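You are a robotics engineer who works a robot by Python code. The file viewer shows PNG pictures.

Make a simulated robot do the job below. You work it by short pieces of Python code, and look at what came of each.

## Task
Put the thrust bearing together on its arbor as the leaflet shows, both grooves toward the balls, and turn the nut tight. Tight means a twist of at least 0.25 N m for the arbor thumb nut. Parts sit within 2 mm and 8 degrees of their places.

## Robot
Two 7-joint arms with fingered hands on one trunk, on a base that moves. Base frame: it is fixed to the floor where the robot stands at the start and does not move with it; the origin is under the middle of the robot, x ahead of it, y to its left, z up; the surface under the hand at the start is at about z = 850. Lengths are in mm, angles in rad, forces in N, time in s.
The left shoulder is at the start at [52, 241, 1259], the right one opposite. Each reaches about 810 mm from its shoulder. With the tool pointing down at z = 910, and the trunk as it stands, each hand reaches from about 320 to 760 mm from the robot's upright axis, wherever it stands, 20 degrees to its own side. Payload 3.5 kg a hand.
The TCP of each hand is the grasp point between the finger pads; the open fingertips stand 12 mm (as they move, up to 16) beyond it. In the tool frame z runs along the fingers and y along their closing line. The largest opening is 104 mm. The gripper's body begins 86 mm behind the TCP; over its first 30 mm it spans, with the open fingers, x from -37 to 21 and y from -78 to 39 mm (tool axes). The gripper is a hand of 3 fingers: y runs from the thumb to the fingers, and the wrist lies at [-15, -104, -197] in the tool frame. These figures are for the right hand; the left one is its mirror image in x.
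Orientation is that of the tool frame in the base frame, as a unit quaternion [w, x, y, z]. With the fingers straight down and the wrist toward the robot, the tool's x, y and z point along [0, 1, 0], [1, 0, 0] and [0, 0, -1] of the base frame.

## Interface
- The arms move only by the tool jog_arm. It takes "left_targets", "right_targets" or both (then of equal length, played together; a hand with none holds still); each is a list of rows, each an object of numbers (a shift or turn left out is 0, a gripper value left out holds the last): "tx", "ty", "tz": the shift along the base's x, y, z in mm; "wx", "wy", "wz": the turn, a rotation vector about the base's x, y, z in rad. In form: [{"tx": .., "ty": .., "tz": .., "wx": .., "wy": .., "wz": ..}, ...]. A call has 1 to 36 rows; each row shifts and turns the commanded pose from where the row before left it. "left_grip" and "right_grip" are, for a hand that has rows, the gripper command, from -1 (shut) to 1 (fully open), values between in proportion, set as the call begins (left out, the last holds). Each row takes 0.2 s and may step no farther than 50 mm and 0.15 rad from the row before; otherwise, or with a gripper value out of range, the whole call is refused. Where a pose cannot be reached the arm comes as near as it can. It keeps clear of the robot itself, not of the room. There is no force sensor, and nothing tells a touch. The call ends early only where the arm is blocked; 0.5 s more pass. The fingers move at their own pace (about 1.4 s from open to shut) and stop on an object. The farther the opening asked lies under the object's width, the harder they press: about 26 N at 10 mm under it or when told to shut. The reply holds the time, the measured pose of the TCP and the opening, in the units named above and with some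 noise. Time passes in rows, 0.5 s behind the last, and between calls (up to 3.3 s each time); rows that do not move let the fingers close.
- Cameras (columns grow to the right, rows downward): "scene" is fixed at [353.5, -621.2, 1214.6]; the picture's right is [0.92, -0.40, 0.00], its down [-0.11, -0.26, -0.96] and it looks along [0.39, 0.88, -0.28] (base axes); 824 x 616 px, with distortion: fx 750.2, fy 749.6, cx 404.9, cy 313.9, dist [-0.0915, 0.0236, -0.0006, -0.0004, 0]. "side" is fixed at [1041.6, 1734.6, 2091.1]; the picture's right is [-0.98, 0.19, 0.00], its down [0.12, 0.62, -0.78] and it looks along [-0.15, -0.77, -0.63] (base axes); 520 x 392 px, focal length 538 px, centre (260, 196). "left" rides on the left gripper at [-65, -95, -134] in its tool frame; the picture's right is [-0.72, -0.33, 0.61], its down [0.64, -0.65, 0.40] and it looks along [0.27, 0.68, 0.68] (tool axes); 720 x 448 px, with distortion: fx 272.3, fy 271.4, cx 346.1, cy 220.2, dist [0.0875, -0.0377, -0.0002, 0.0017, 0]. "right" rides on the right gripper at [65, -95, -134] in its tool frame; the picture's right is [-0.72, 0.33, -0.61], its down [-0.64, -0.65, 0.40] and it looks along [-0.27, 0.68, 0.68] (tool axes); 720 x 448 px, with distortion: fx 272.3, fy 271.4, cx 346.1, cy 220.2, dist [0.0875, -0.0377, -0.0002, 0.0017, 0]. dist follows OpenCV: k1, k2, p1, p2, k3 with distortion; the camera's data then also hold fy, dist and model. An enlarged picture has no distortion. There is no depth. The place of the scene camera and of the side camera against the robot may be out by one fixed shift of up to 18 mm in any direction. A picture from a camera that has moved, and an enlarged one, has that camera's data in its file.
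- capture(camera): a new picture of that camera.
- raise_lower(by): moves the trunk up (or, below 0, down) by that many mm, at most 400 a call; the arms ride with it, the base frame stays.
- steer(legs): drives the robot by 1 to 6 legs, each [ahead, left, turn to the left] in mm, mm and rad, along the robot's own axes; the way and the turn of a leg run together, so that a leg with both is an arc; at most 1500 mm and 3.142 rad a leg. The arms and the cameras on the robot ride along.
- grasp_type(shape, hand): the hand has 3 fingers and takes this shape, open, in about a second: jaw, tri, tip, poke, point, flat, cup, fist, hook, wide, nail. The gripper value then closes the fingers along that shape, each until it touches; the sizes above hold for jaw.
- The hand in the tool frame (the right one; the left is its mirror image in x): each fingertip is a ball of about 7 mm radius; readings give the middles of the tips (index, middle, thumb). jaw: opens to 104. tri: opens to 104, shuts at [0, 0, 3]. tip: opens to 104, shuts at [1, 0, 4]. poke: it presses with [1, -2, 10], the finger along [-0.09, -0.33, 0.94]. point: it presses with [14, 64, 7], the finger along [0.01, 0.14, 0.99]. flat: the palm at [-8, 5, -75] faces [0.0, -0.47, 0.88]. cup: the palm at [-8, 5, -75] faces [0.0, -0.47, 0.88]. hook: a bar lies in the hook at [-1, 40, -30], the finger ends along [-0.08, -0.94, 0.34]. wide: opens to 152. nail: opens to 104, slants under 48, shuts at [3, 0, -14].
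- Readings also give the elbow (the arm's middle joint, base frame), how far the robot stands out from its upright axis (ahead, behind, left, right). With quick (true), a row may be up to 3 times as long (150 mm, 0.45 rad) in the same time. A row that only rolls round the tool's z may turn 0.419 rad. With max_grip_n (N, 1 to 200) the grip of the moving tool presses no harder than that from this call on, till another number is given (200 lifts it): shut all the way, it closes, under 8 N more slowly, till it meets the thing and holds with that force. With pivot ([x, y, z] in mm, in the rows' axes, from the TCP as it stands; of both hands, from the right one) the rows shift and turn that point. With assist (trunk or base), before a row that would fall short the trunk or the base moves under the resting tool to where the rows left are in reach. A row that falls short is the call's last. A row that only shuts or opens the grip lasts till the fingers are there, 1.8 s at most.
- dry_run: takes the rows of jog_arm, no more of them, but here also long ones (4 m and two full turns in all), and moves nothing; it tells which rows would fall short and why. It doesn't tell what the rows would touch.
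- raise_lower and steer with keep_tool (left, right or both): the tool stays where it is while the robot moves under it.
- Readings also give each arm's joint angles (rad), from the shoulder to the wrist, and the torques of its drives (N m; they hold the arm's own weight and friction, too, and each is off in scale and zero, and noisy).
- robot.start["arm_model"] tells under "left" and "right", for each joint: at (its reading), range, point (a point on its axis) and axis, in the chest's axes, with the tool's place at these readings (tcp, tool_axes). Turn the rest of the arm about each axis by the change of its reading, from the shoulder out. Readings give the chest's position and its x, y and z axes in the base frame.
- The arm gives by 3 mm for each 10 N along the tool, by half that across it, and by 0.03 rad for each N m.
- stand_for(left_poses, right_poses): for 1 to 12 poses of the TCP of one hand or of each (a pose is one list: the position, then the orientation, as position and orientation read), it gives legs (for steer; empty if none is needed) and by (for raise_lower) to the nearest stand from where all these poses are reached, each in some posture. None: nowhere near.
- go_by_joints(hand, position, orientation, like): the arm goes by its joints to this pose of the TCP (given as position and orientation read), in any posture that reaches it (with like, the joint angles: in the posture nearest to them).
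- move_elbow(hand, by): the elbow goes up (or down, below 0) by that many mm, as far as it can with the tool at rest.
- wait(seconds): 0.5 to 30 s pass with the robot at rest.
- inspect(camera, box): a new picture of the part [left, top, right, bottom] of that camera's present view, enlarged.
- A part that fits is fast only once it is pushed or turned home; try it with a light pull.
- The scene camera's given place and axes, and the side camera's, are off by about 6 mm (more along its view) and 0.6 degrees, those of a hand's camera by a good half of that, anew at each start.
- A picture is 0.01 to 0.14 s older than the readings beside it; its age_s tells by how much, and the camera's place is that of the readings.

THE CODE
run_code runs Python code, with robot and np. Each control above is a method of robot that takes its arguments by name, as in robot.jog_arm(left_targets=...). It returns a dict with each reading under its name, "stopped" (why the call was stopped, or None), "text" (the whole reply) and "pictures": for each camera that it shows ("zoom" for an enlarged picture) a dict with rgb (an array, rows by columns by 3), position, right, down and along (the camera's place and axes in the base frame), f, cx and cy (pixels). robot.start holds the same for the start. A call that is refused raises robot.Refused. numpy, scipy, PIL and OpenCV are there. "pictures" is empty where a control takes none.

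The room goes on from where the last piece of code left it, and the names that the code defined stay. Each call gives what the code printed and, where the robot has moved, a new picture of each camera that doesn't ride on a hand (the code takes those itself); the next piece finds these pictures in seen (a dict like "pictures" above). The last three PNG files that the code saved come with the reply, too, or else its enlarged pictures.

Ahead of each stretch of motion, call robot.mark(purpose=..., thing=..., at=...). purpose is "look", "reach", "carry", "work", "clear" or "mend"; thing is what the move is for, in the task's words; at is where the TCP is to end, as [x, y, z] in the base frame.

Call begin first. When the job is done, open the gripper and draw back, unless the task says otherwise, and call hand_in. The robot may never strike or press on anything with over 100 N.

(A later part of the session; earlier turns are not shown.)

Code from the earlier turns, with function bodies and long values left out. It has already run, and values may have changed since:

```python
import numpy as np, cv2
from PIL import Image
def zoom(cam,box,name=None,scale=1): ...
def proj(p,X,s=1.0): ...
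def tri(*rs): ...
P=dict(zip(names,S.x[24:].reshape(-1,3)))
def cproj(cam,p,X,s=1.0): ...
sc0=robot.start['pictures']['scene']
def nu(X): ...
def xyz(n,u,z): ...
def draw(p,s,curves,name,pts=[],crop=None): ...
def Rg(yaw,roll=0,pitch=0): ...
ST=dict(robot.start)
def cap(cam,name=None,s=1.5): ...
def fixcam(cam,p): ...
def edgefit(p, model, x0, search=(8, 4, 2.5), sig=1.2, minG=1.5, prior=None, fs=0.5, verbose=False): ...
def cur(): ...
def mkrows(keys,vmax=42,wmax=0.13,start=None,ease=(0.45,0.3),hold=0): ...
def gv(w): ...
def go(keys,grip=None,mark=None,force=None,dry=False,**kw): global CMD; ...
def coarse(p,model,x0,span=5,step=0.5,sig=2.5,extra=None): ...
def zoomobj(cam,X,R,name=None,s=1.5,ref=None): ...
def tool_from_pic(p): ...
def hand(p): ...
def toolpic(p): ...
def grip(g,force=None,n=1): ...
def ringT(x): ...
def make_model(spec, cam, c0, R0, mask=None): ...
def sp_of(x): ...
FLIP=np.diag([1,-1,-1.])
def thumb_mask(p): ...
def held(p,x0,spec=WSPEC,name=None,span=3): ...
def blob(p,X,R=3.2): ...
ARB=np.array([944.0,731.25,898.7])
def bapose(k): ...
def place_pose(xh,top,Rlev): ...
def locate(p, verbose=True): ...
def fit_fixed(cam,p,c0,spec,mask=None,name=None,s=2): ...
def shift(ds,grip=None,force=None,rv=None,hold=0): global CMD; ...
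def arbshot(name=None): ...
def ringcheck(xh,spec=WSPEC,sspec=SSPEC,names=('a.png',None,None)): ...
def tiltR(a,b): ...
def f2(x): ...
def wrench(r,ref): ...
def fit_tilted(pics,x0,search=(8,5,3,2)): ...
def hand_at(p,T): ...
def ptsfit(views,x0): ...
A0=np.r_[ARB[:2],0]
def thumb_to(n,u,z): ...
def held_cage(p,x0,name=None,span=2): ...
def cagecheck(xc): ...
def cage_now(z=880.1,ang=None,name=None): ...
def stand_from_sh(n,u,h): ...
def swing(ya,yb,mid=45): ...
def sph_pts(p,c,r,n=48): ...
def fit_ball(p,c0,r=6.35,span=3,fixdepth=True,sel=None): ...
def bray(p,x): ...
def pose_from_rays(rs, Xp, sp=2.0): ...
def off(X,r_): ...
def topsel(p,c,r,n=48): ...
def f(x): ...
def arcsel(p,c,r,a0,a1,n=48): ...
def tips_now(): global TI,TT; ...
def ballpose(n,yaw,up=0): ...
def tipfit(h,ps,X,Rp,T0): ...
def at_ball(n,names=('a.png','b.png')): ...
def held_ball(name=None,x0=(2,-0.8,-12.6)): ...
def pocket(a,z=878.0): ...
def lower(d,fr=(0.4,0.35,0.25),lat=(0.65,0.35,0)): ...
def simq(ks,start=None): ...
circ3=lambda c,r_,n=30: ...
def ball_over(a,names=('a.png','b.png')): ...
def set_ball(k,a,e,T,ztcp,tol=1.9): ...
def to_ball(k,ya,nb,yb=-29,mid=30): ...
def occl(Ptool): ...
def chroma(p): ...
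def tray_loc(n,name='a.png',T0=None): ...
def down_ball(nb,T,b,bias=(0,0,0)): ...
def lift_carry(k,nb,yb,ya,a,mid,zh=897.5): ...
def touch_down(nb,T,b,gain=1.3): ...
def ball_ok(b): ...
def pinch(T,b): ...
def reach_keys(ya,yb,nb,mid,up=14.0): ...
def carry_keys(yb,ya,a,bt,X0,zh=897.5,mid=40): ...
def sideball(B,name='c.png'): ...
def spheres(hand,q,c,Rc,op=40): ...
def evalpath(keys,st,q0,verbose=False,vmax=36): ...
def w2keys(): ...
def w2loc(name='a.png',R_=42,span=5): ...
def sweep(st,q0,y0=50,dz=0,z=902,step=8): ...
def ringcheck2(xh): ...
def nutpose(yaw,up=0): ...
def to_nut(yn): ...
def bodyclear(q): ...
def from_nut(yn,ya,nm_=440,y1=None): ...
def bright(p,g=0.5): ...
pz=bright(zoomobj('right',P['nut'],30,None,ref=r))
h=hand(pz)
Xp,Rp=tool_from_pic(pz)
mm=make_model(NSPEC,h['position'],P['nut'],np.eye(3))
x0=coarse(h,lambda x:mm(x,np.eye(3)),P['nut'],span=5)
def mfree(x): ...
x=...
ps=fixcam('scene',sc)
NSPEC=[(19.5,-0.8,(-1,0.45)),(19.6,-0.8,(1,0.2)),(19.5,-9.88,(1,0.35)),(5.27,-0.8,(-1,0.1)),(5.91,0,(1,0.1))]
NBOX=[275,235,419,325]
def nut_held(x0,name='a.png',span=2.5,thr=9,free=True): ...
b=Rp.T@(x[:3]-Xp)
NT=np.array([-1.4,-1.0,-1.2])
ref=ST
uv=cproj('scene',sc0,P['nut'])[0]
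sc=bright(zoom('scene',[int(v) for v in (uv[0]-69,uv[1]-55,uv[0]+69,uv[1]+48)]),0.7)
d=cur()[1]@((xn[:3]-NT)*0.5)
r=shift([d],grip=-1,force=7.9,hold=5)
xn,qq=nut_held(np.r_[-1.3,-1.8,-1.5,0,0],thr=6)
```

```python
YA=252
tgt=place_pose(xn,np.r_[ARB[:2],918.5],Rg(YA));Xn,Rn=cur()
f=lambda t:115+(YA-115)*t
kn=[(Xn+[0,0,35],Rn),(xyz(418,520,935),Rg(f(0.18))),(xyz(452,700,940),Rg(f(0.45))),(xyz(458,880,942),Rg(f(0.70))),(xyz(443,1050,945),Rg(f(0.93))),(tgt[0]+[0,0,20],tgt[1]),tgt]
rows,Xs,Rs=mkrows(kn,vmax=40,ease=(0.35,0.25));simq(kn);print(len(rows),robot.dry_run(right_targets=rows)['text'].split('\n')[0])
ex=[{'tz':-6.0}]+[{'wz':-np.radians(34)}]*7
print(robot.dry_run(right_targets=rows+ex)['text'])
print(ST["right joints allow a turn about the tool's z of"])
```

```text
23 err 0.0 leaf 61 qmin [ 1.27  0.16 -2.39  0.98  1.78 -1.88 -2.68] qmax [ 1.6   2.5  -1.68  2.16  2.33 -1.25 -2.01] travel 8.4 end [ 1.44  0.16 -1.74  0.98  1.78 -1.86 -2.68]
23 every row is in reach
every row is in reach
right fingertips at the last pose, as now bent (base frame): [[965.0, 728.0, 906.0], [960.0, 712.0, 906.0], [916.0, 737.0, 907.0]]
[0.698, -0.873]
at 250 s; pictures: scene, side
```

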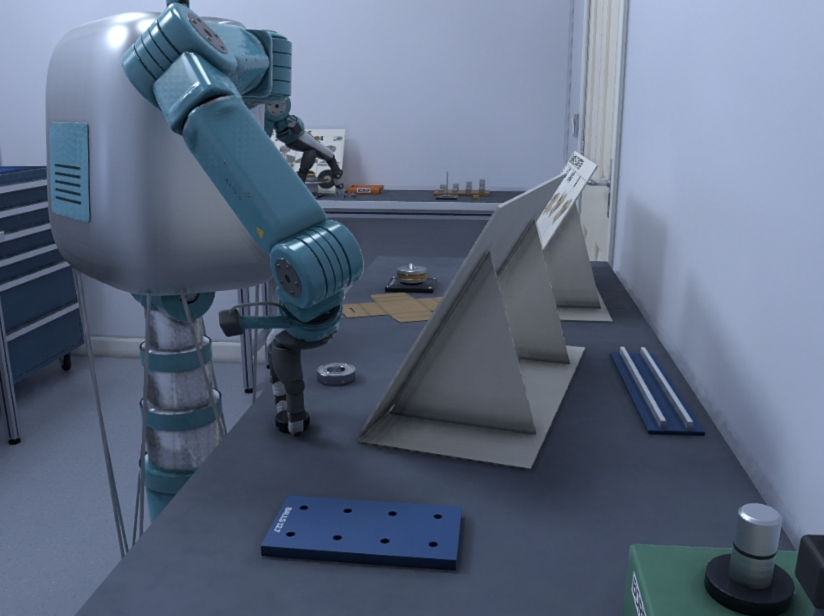

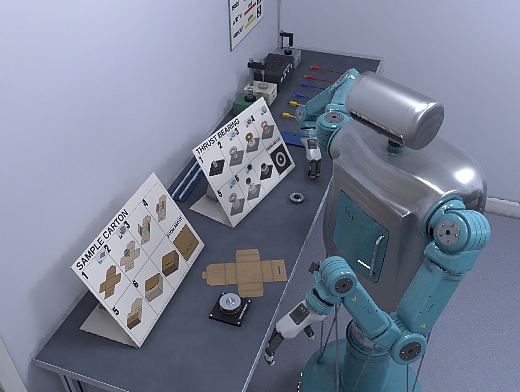

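```python
robot.mark(purpose='carry',thing='thumb nut',at=[float(v) for v in tgt[0]+[0,0,-6]])
r=shift([(0,0,5),(0,0,10)])
xn,qq=nut_held(xn,thr=6,span=1.5)
if qq[1]>0.6 and abs(xn[2]+2.3)<1.3 and np.abs(xn[3:]).max()<0.06:
    tgt=place_pose(xn,np.r_[ARB[:2],918.5],Rg(YA));kn[-1]=tgt;kn[-2]=(tgt[0]+[0,0,20],tgt[1]);kn[0]=(Xn+xyz(3,12,42),Rn)
    r=go(kn,vmax=40,ease=(0.45,0.25))
    xn,qq=nut_held(xn,thr=6,span=1.5);pa=arbshot();T=locate(pa);print('nut',T[0]+T[1]@xn[:3]-A0,'tilt',np.degrees((T[1]@ringT(xn)@FLIP)[:2,2]))
    zoom('scene',[375,230,455,290],'b.png',1.2);zoom('side',[200,273,260,323],'c.png',1.8)
```

```text
t 250.7 tcp [383.34 407.63 879.5 ] ypr [115.03  -0.15   0.05] w 31.7 elbow [ 265.  430. 1266.] q [ 1.55  2.48 -2.34  1.36  2.32 -1.33 -2.64]
   stand [ 43.32 844.95  50.07] chest z 1265.2 tilt 0.085 leaf 68 26 wall 393 tips [[5.7, 20.9, 3.8], [-11.1, 21.3, 3.6], [-0.9, -28.7, 3.0]]
nut in tool [-1.11 -2.71 -1.39] [-0.24  0.04] (0.32, 0.9)
t 255.9 tcp [ 436.62 1108.96  917.9 ] ypr [-108.16    0.32    0.27] w 31.6 elbow [ 459.  944. 1192.] q [ 1.44  0.16 -1.73  0.97  1.78 -1.87 -2.68]
   stand [ 43.32 844.95  50.07] chest z 1265.5 tilt 0.085 leaf 167 29 wall 336 tips [[5.7, 20.9, 3.8], [-11.1, 21.3, 3.6], [-0.2, -26.2, 3.3]]
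nut in tool [-1.45 -3.06 -1.3 ] [-0.75  0.91] (0.4, 0.81)
screws 3 corr [ 0.34 -2.03  0.4 ] [-0.02 -0.   -0.04] res 0.71
nut [  0.75  -1.09 917.91] tilt [-0.32  1.04]
at 256 s; pictures: scene, side, a.png, b.png, c.png
```

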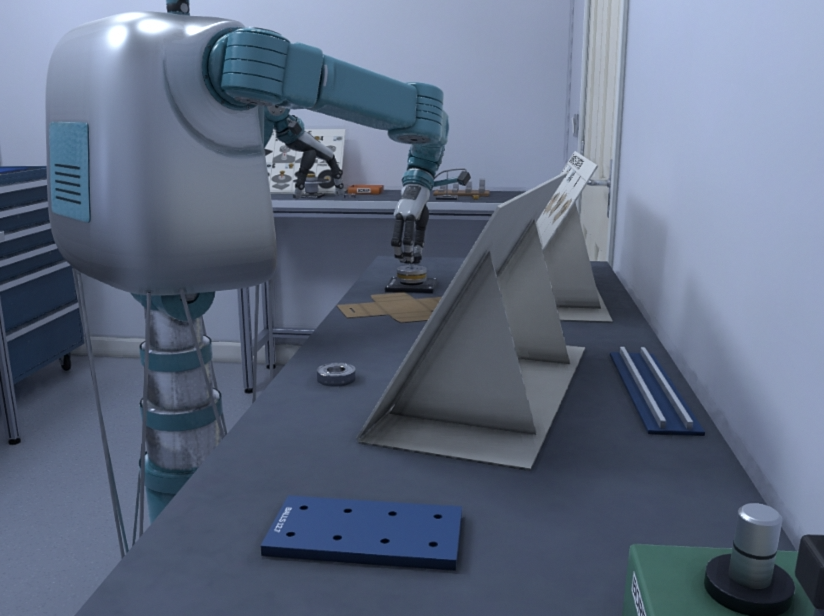

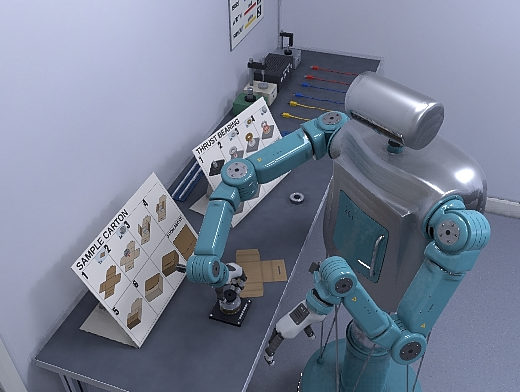

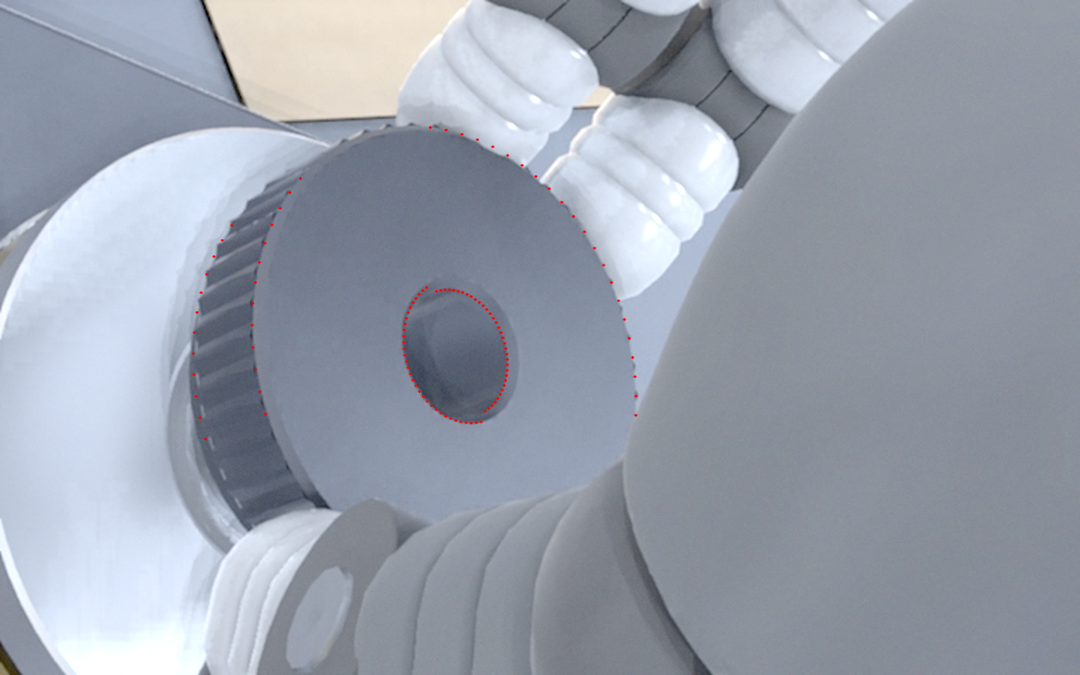

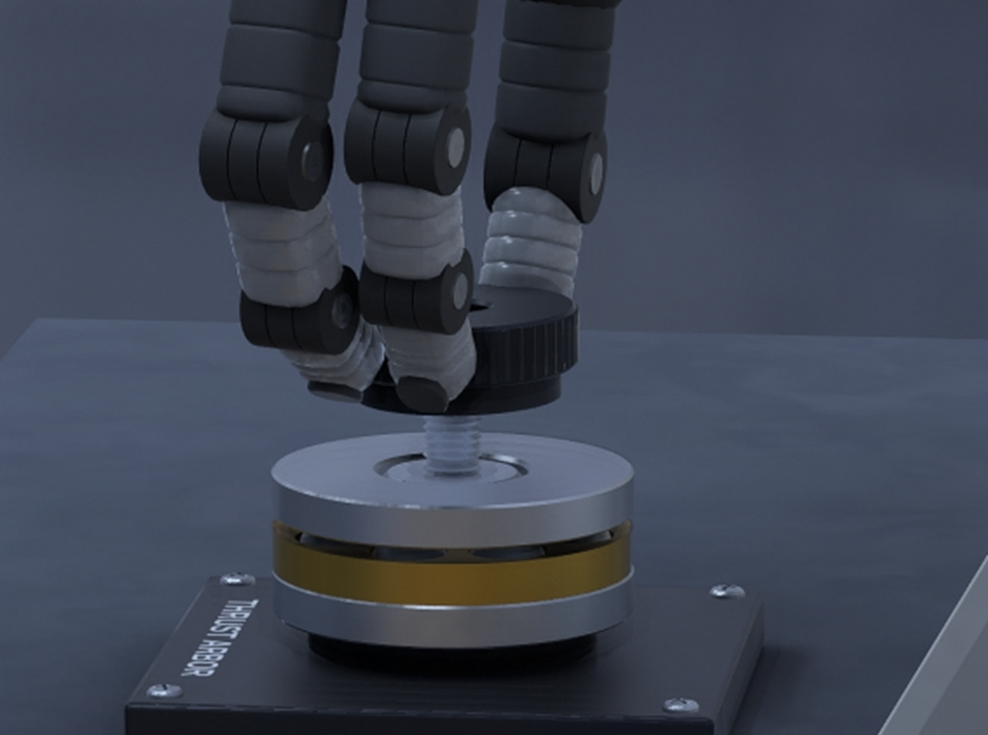

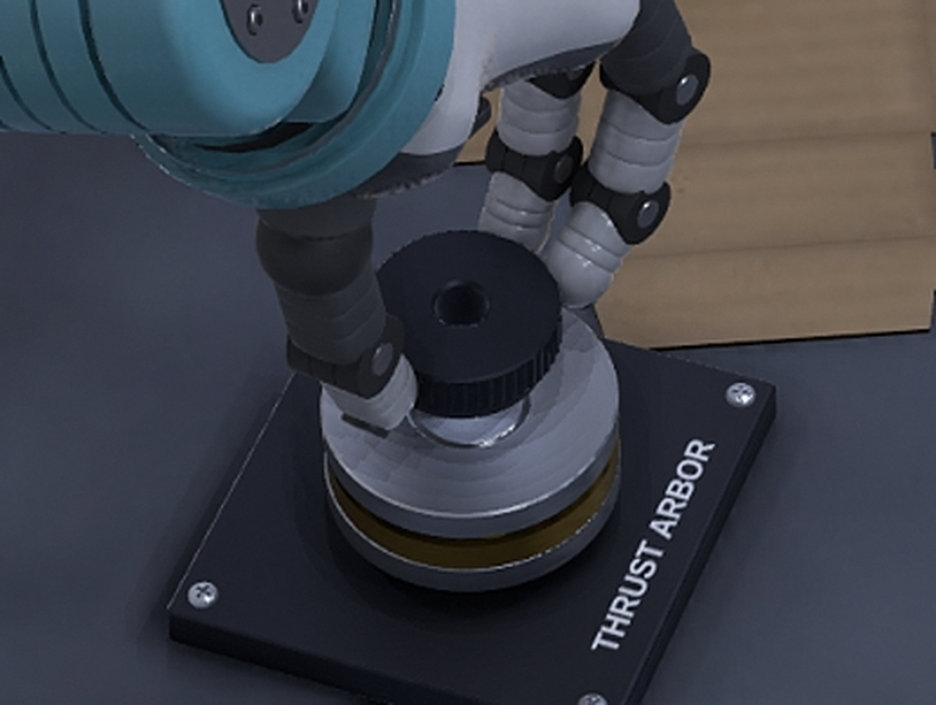

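```python
def finger_caps(T):
    f_=ST['right_fingertips'];caps=[]
    for k,t in enumerate(f_):
        t=np.array(t);s=-1 if k==2 else 1
        j1=t+([0,s*10,-17] if k==2 else [0,s*14,-12]);j2=j1+([0,-3,-30] if k==2 else [0,6,-24])
        caps+=[(t,j1,9.2),(j1,j1,13),(j1,j2,11),(j2,j2+[0,-s*8,-40],14)]
    caps+=[(np.array([-5,5,-90.]),np.array([-15,-100,-190.]),40)]
    return [(T[0]+T[1]@a,T[0]+T[1]@b,r_) for a,b,r_ in caps]
def hidden(Xs,o,caps):
    D=Xs-o;L=np.linalg.norm(D,axis=1);D=D/L[:,None];hid=np.zeros(len(D),bool)
    for a,b_,r_ in caps:
        for t in np.linspace(0,1,8):
            c_=a*(1-t)+b_*t-o;s=D@c_;hid|=(np.linalg.norm(c_-s[:,None]*D,axis=1)<r_)&(s<L+r_*0.3)
    return hid
NS_side=[(19.5,-0.8,(-1,0.45)),(19.6,-0.8,(1,0.2)),(19.5,-9.88,(1,0.35)),(5.27,-0.8,(-1,0.1))]
NS_scene=[(19.2,0,(-1,0.3)),(19.6,-0.8,(1,0.2)),(19.5,-9.88,(1,0.2)),(16.7,-14.8,(1,0.1))]
def nut_fixed(c0,T=None,names=('c.png','b.png'),dz_only=False):
    caps=finger_caps(T) if T is not None else [];rs=[];qs=[]
    for cam,box,spec,nm_,s in (('side',[204,272,256,312],NS_side,names[0],2),('scene',[375,230,455,290],NS_scene,names[1],1.3)):
        p=fixcam(cam,bright(zoom(cam,box),0.6));o=p['position']
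        mm=make_model(spec,o,c0,np.eye(3),(lambda X:~hidden(X,o,caps)) if caps else None)
        def m(x):
            a,t=mm(x[:3],np.eye(3))
            if cam=='scene':
                v=(c0-o)*[1,1,0];v/=np.linalg.norm(v);w=np.array([v[1],-v[0],0]);ex=[(sg*r_*w+[0,0,-z_]) for sg in(1,-1) for r_,zs in((19.7,np.arange(2,9.1,0.7)),(16.9,np.arange(11,14.1,0.6))) for z_ in zs]
                ex=np.array(ex);ok=~hidden(c0+ex,o,caps) if caps else np.ones(len(ex),bool);a=np.vstack([a,x[:3]+ex[ok]]);t=np.vstack([t,np.tile([0,0,1.],(ok.sum(),1))])
            return a,t
        d=(c0-o)/np.linalg.norm(c0-o)
        x,qq,E=edgefit(p,m,c0,minG=0.8,search=(7,4,2.5),prior=lambda y:[(y[:3]-c0)@d*5]);rs.append(bray(p,x));qs.append(qq)
        if nm_: draw(p,s,[proj(p,m(x)[0],s)],nm_)
    X,e=tri(*rs);print('nut (fixed)',X-A0,e,qs);return X
cN=T[0]+T[1]@xn[:3];X=nut_fixed(cN,T)
```

```text
nut (fixed) [  0.16  -1.36 917.38] [0.1, 0.1] [(0.45, 0.56), (0.43, 0.68)]
at 256 s; pictures: c.png, b.png
```

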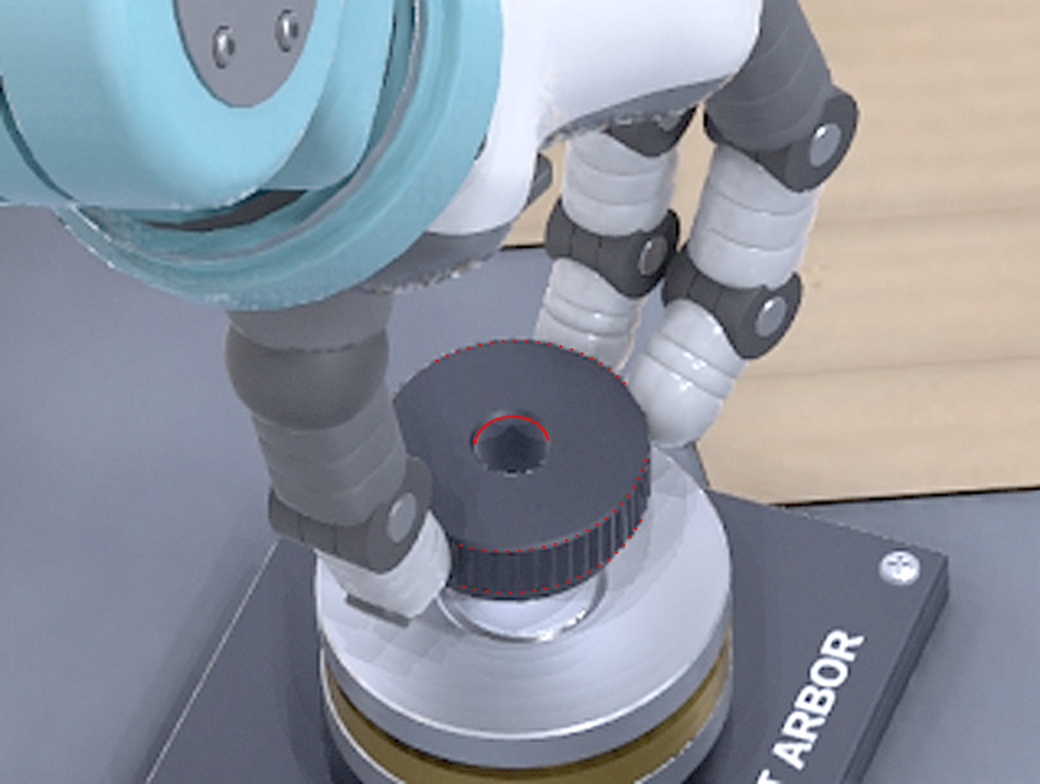

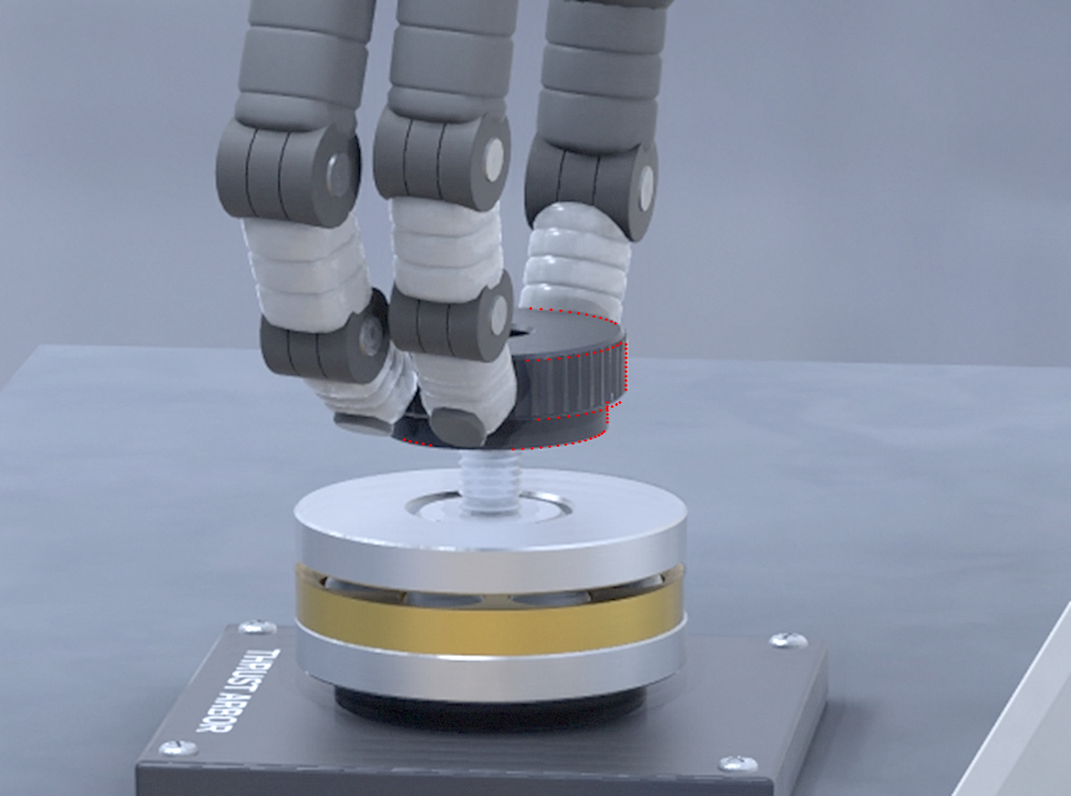

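```python
def nutcheck(xn,thr=6):
    x,qq=nut_held(xn,thr=thr,span=1.5);T=locate(arbshot(),False);c_=T[0]+T[1]@x[:3];print('nut (hand)',c_-A0,'tilt',np.degrees((T[1]@ringT(x)@FLIP)[:2,2]),'tcp z',T[0][2].round(2))
    return x,T,c_,nut_fixed(c_,T)
e=0.5*(cN+X)-A0
r=shift([(-e[0]*0.5,-e[1]*0.5,-1.2),(-e[0]*0.25,-e[1]*0.25,-1.3)])
xn,T,cN,X=nutcheck(xn)
```

```text
t 256.8 tcp [ 437.36 1108.7   913.7 ] ypr [-108.16    0.3     0.38] w 31.6 elbow [ 463.  942. 1192.] q [ 1.43  0.16 -1.73  0.96  1.77 -1.86 -2.69]
   stand [ 43.32 844.95  50.07] chest z 1265.5 tilt 0.085 leaf 165 29 wall 335 tips [[5.7, 20.9, 3.8], [-11.1, 21.3, 3.6], [-0.2, -26.2, 3.3]]
nut in tool [-1.41 -3.12 -1.41] [-0.67  0.83] (0.43, 0.81)
nut (hand) [  0.88  -1.49 914.75] tilt [-0.34  0.89] tcp z 913.32
nut (fixed) [  0.14  -1.77 914.1 ] [0.18, 0.18] [(0.49, 0.74), (0.37, 0.64)]
at 257 s; pictures: scene, side, a.png, c.png, b.png
```

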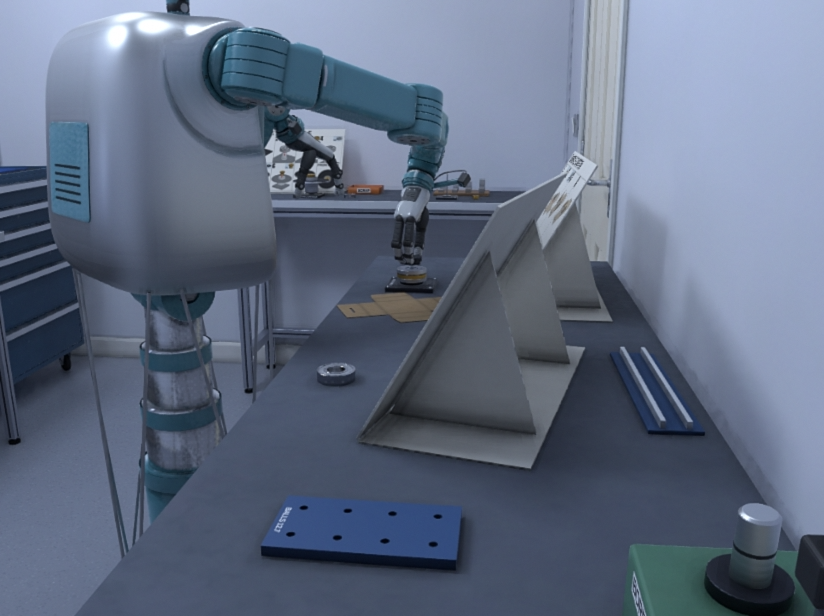

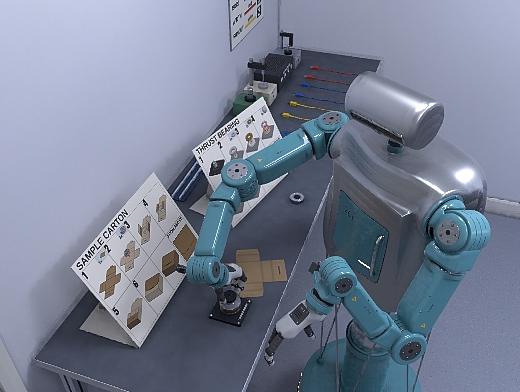

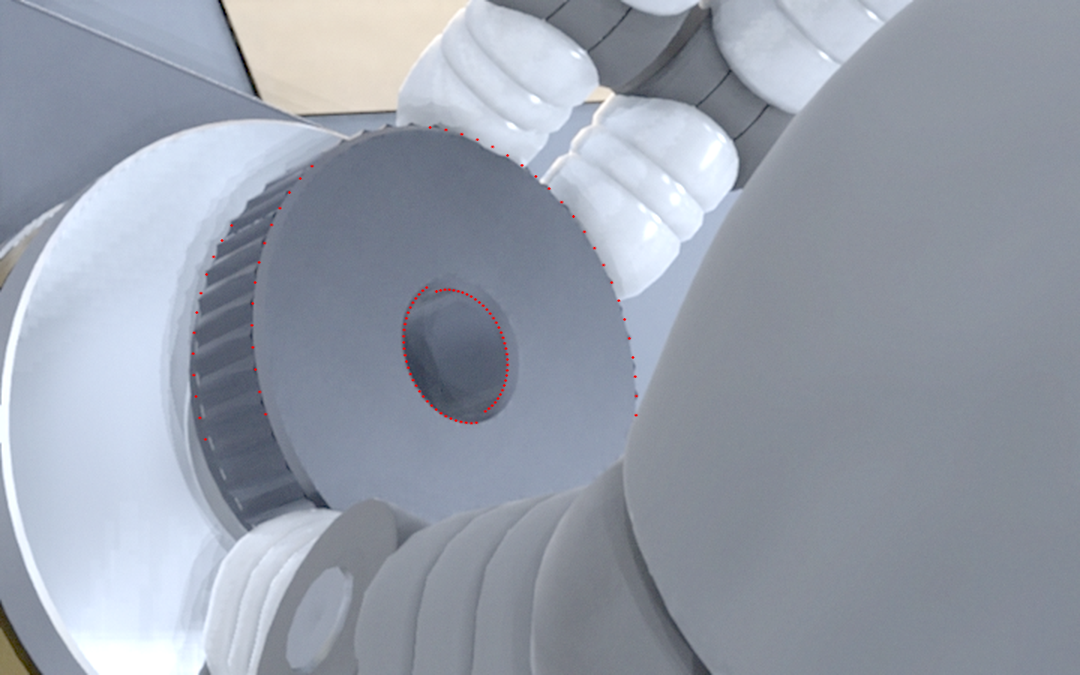

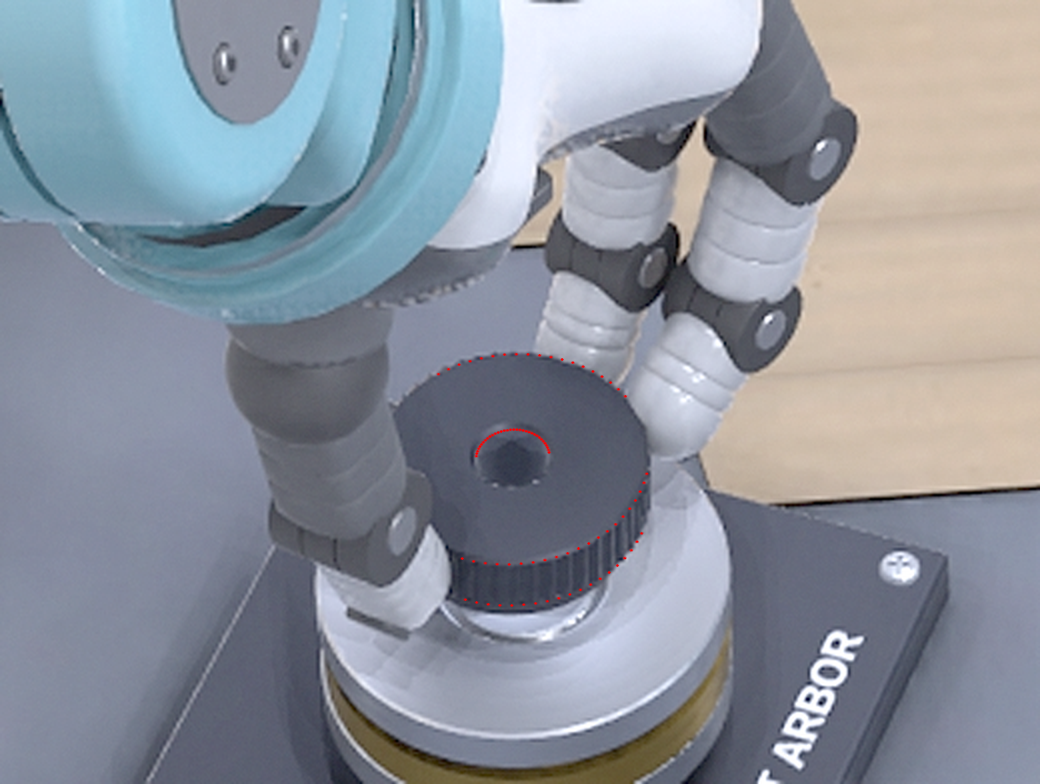

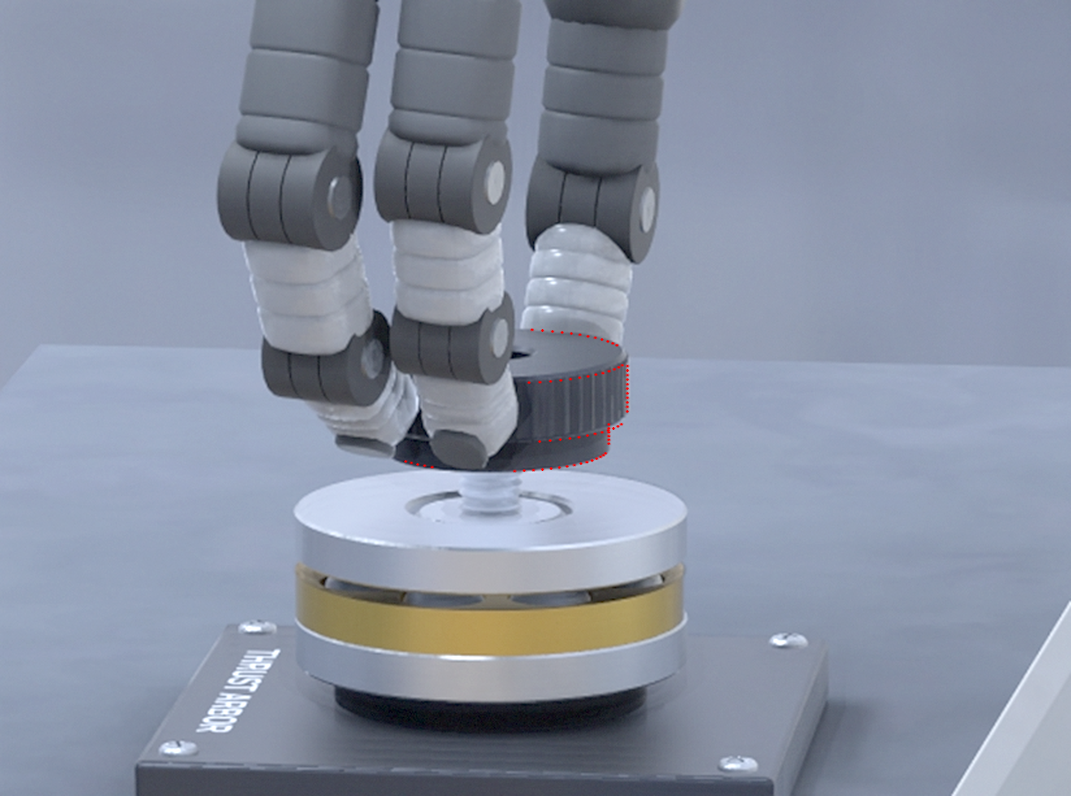

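```python
r=shift([(-0.4,1.4,0)])
xn,T,cN,X=nutcheck(xn)
```

```text
t 257.1 tcp [ 436.97 1109.17  913.5 ] ypr [-108.16    0.32    0.27] w 31.6 elbow [ 462.  944. 1193.] q [ 1.43  0.15 -1.73  0.96  1.77 -1.87 -2.69]
   stand [ 43.32 844.95  50.07] chest z 1265.5 tilt 0.085 leaf 166 29 wall 337 tips [[5.7, 20.9, 3.8], [-11.1, 21.3, 3.6], [-0.2, -26.2, 3.3]]
nut in tool [-1.35 -3.25 -1.57] [-0.69  1.04] (0.43, 0.76)
nut (hand) [  0.64  -0.57 914.87] tilt [-0.53  1.06] tcp z 913.28
nut (fixed) [ -0.29  -0.64 914.07] [0.26, 0.26] [(0.46, 0.71), (0.47, 0.71)]
at 257 s; pictures: scene, side, a.png, c.png, b.png
```

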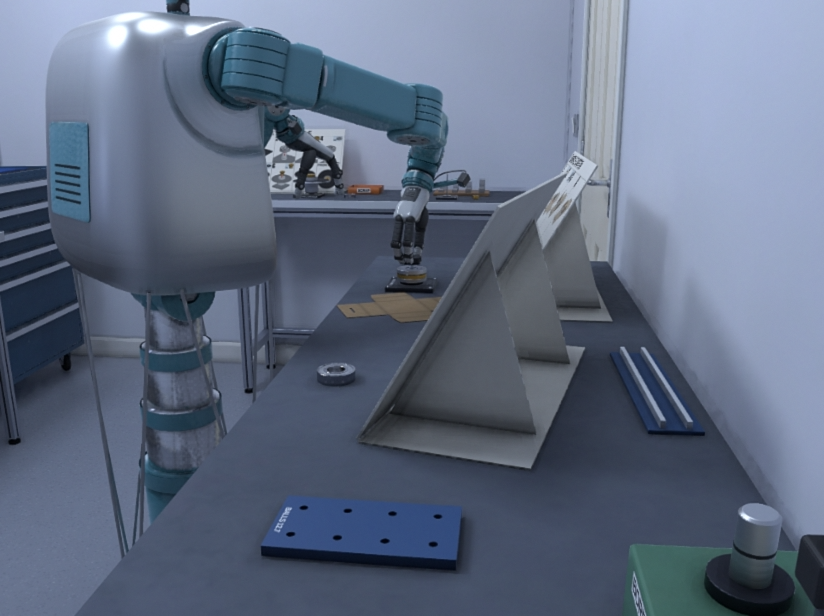

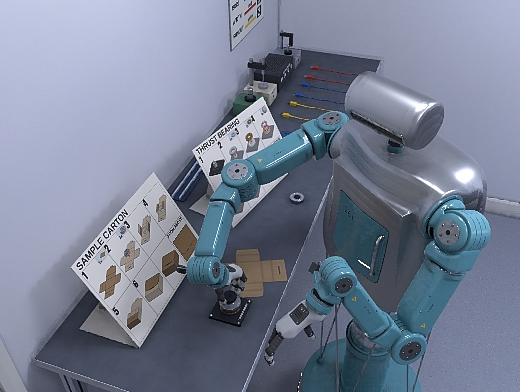

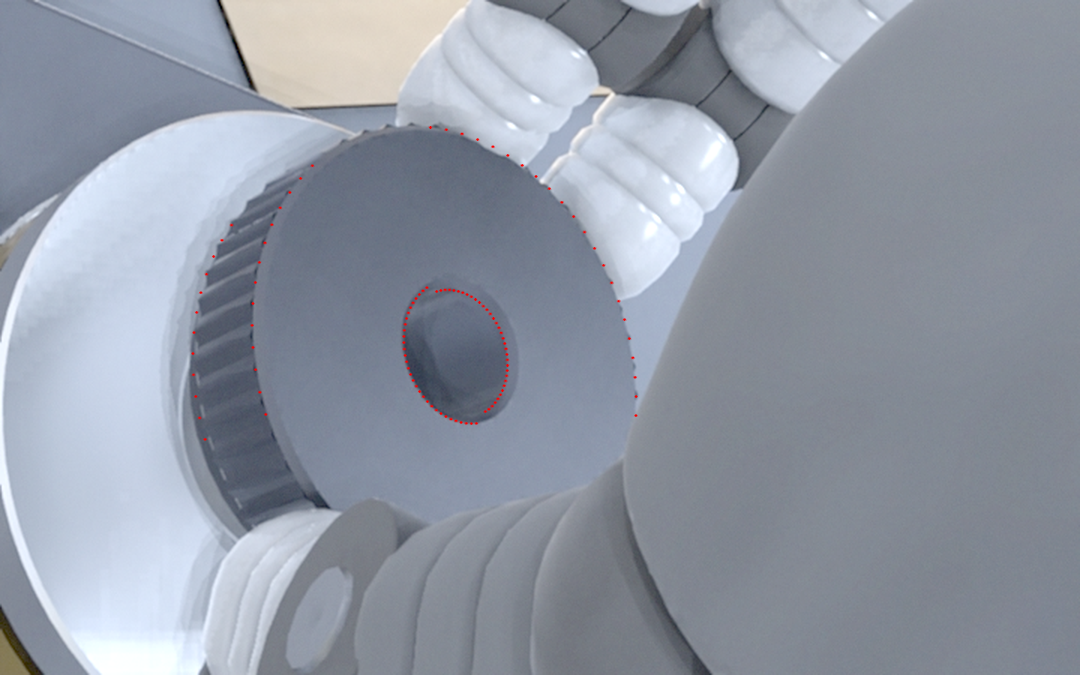

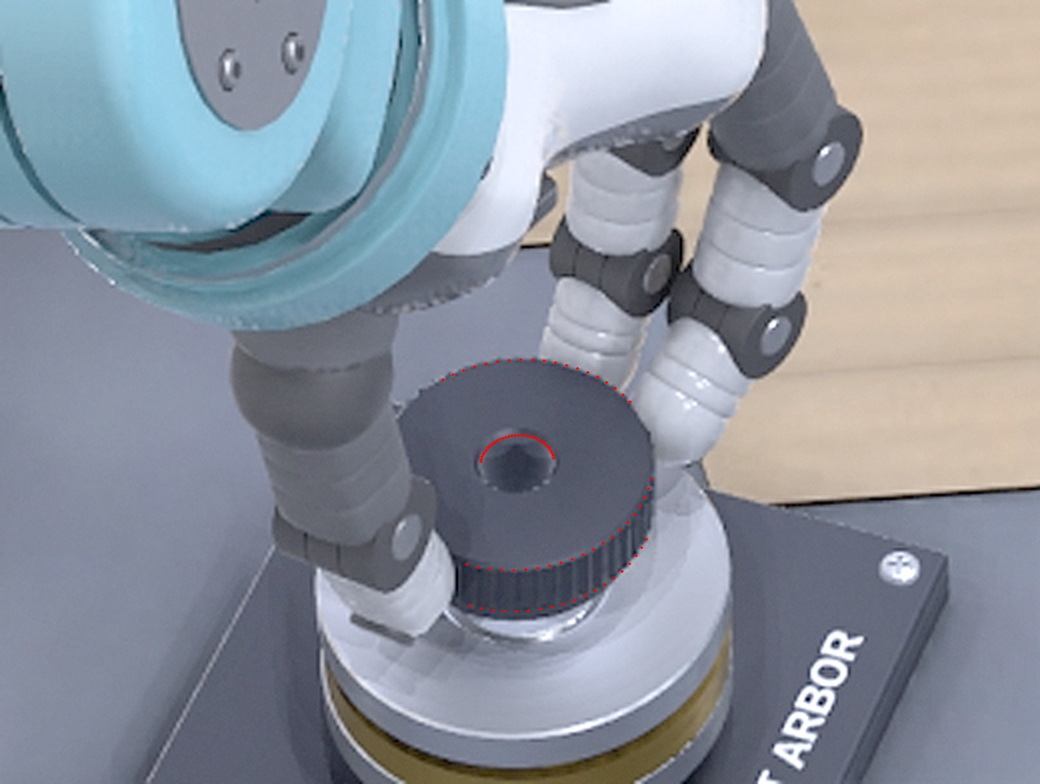

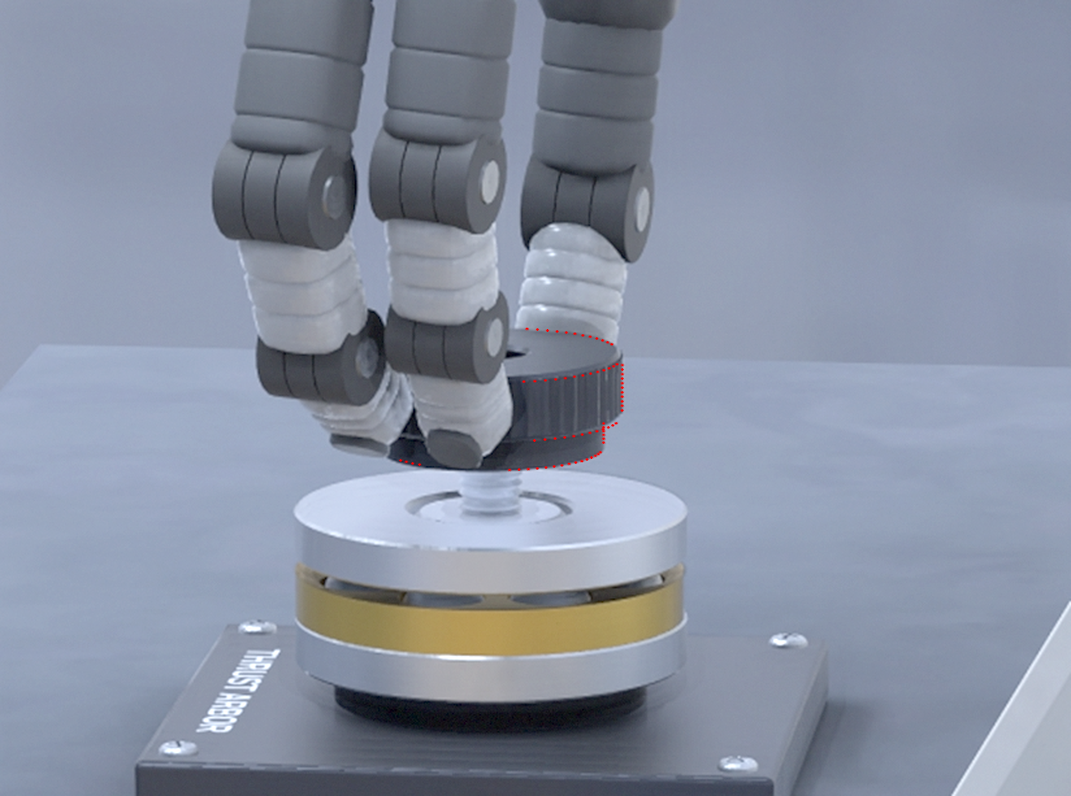

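```python
ref=ST
r=shift([(0,0.4,-1.0),(0,0,-1.2),(0,0,-1.0)]);print(wrench(r,ref))
xn,T,cN,X=nutcheck(xn)
```

```text
t 258.0 tcp [ 434.84 1109.41  910.8 ] ypr [-108.16    0.3     0.38] w 31.6 elbow [ 458.  945. 1190.] q [ 1.43  0.14 -1.73  0.94  1.77 -1.86 -2.69]
   stand [ 43.32 844.95  50.07] chest z 1265.5 tilt 0.085 leaf 164 29 wall 336 tips [[5.7, 20.9, 3.8], [-11.1, 21.3, 3.6], [-0.2, -26.2, 3.3]]
(array([-0.64, -0.37,  0.85]), array([-0.1 ,  0.28,  0.09,  0.12,  0.  ,  0.37, -0.05]))
nut in tool [-0.77 -3.65 -2.23] [-0.81  0.77] (0.47, 0.73)
nut (hand) [  1.56   0.37 912.76] tilt [-0.24  0.98] tcp z 910.51
nut (fixed) [ -0.17  -0.07 910.78] [0.18, 0.18] [(0.37, 0.76), (0.45, 0.85)]
at 258 s; pictures: scene, side, a.png, c.png, b.png
```

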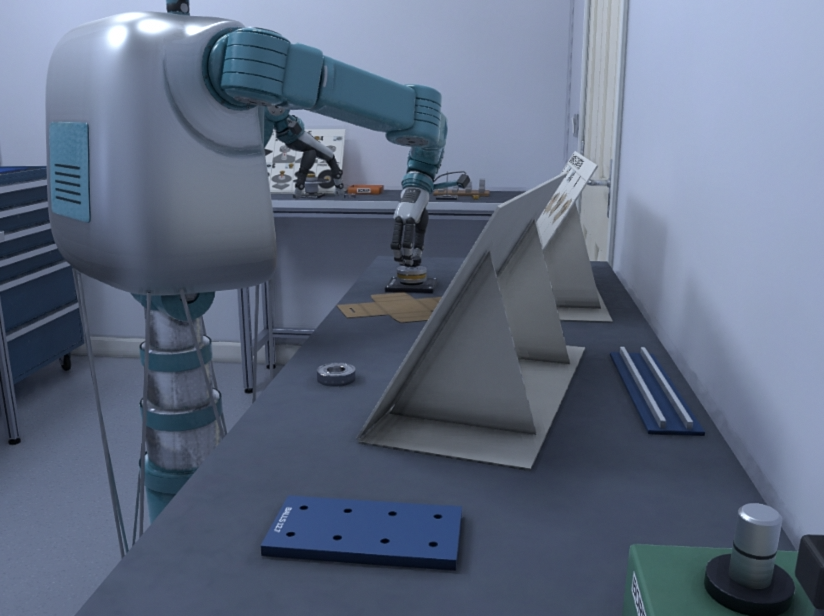

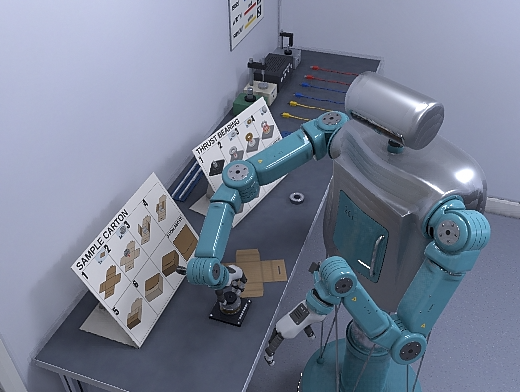

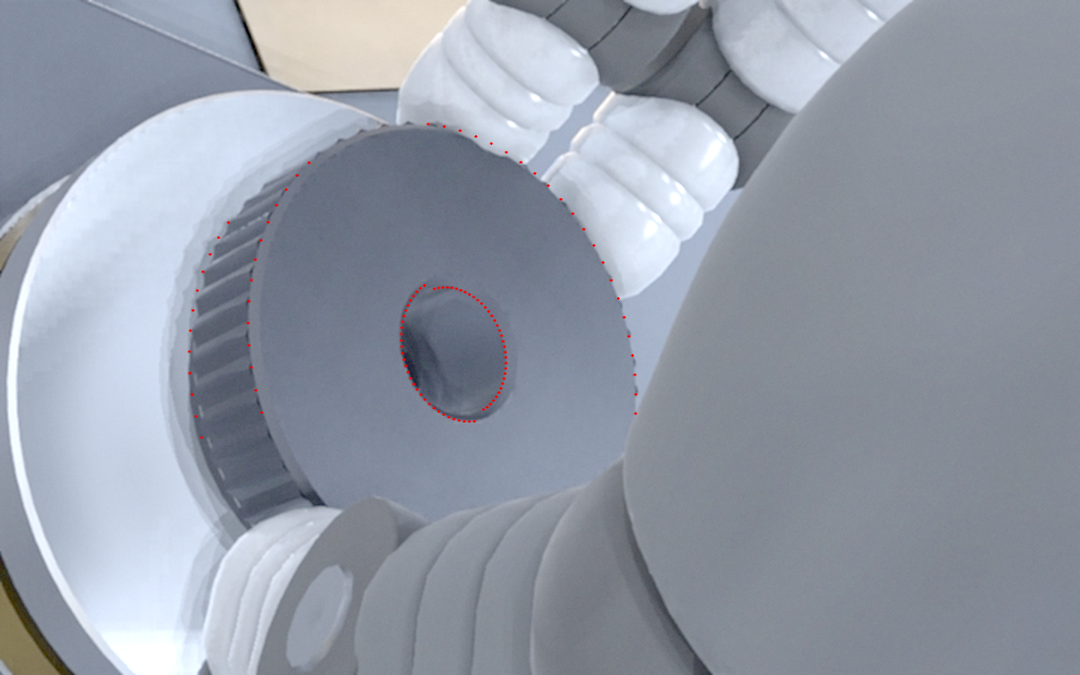

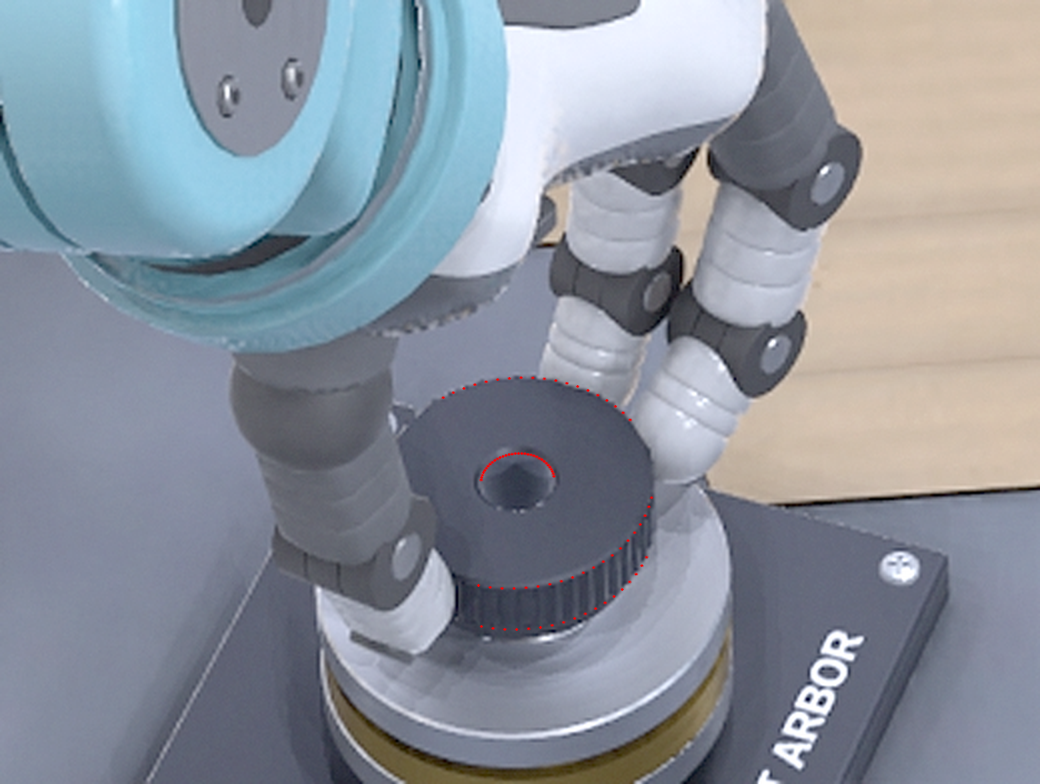

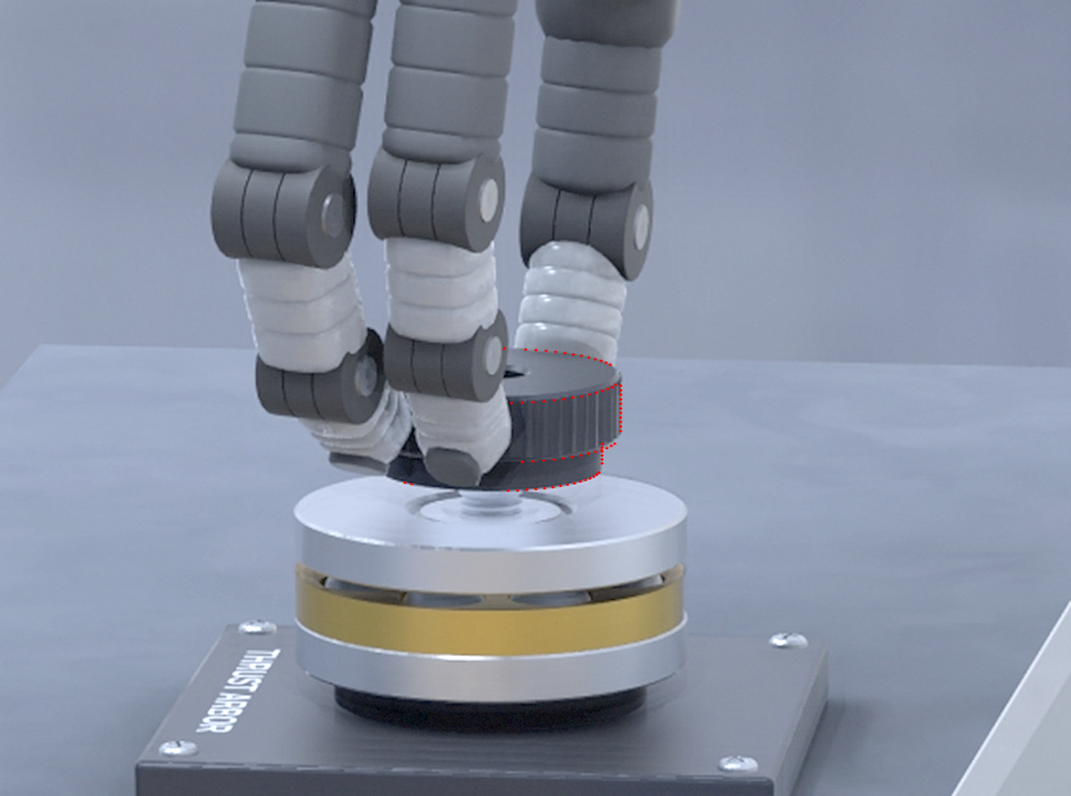

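```python
ref=ST
r=shift([(0,0,-0.9),(0,0,-0.9)]);print(wrench(r,ref))
xn=np.array([-1.5,-3.0,-1.2,0,0]);xn,T,cN,X=nutcheck(xn)
```

```text
t 258.6 tcp [ 434.82 1109.64  910.4 ] ypr [-108.16    0.3     0.38] w 31.6 elbow [ 458.  945. 1190.] q [ 1.43  0.14 -1.73  0.94  1.77 -1.86 -2.7 ]
   stand [ 43.32 844.95  50.07] chest z 1265.4 tilt 0.085 leaf 165 29 wall 337 tips [[5.7, 20.9, 3.8], [-11.1, 21.3, 3.6], [-0.2, -26.2, 3.3]]
(array([-0.56, -0.86,  4.09]), array([-1.31, -0.29, -0.66, -0.19, -0.16,  0.54,  0.  ]))
nut in tool [-1.43 -2.76 -1.49] [-1.32 -0.17] (0.43, 0.77)
nut (hand) [  0.47   0.28 911.33] tilt [0.76 0.57] tcp z 909.83
nut (fixed) [ -0.19  -0.1  910.76] [0.18, 0.18] [(0.37, 0.77), (0.45, 0.93)]
at 259 s; pictures: scene, side, a.png, c.png, b.png
```

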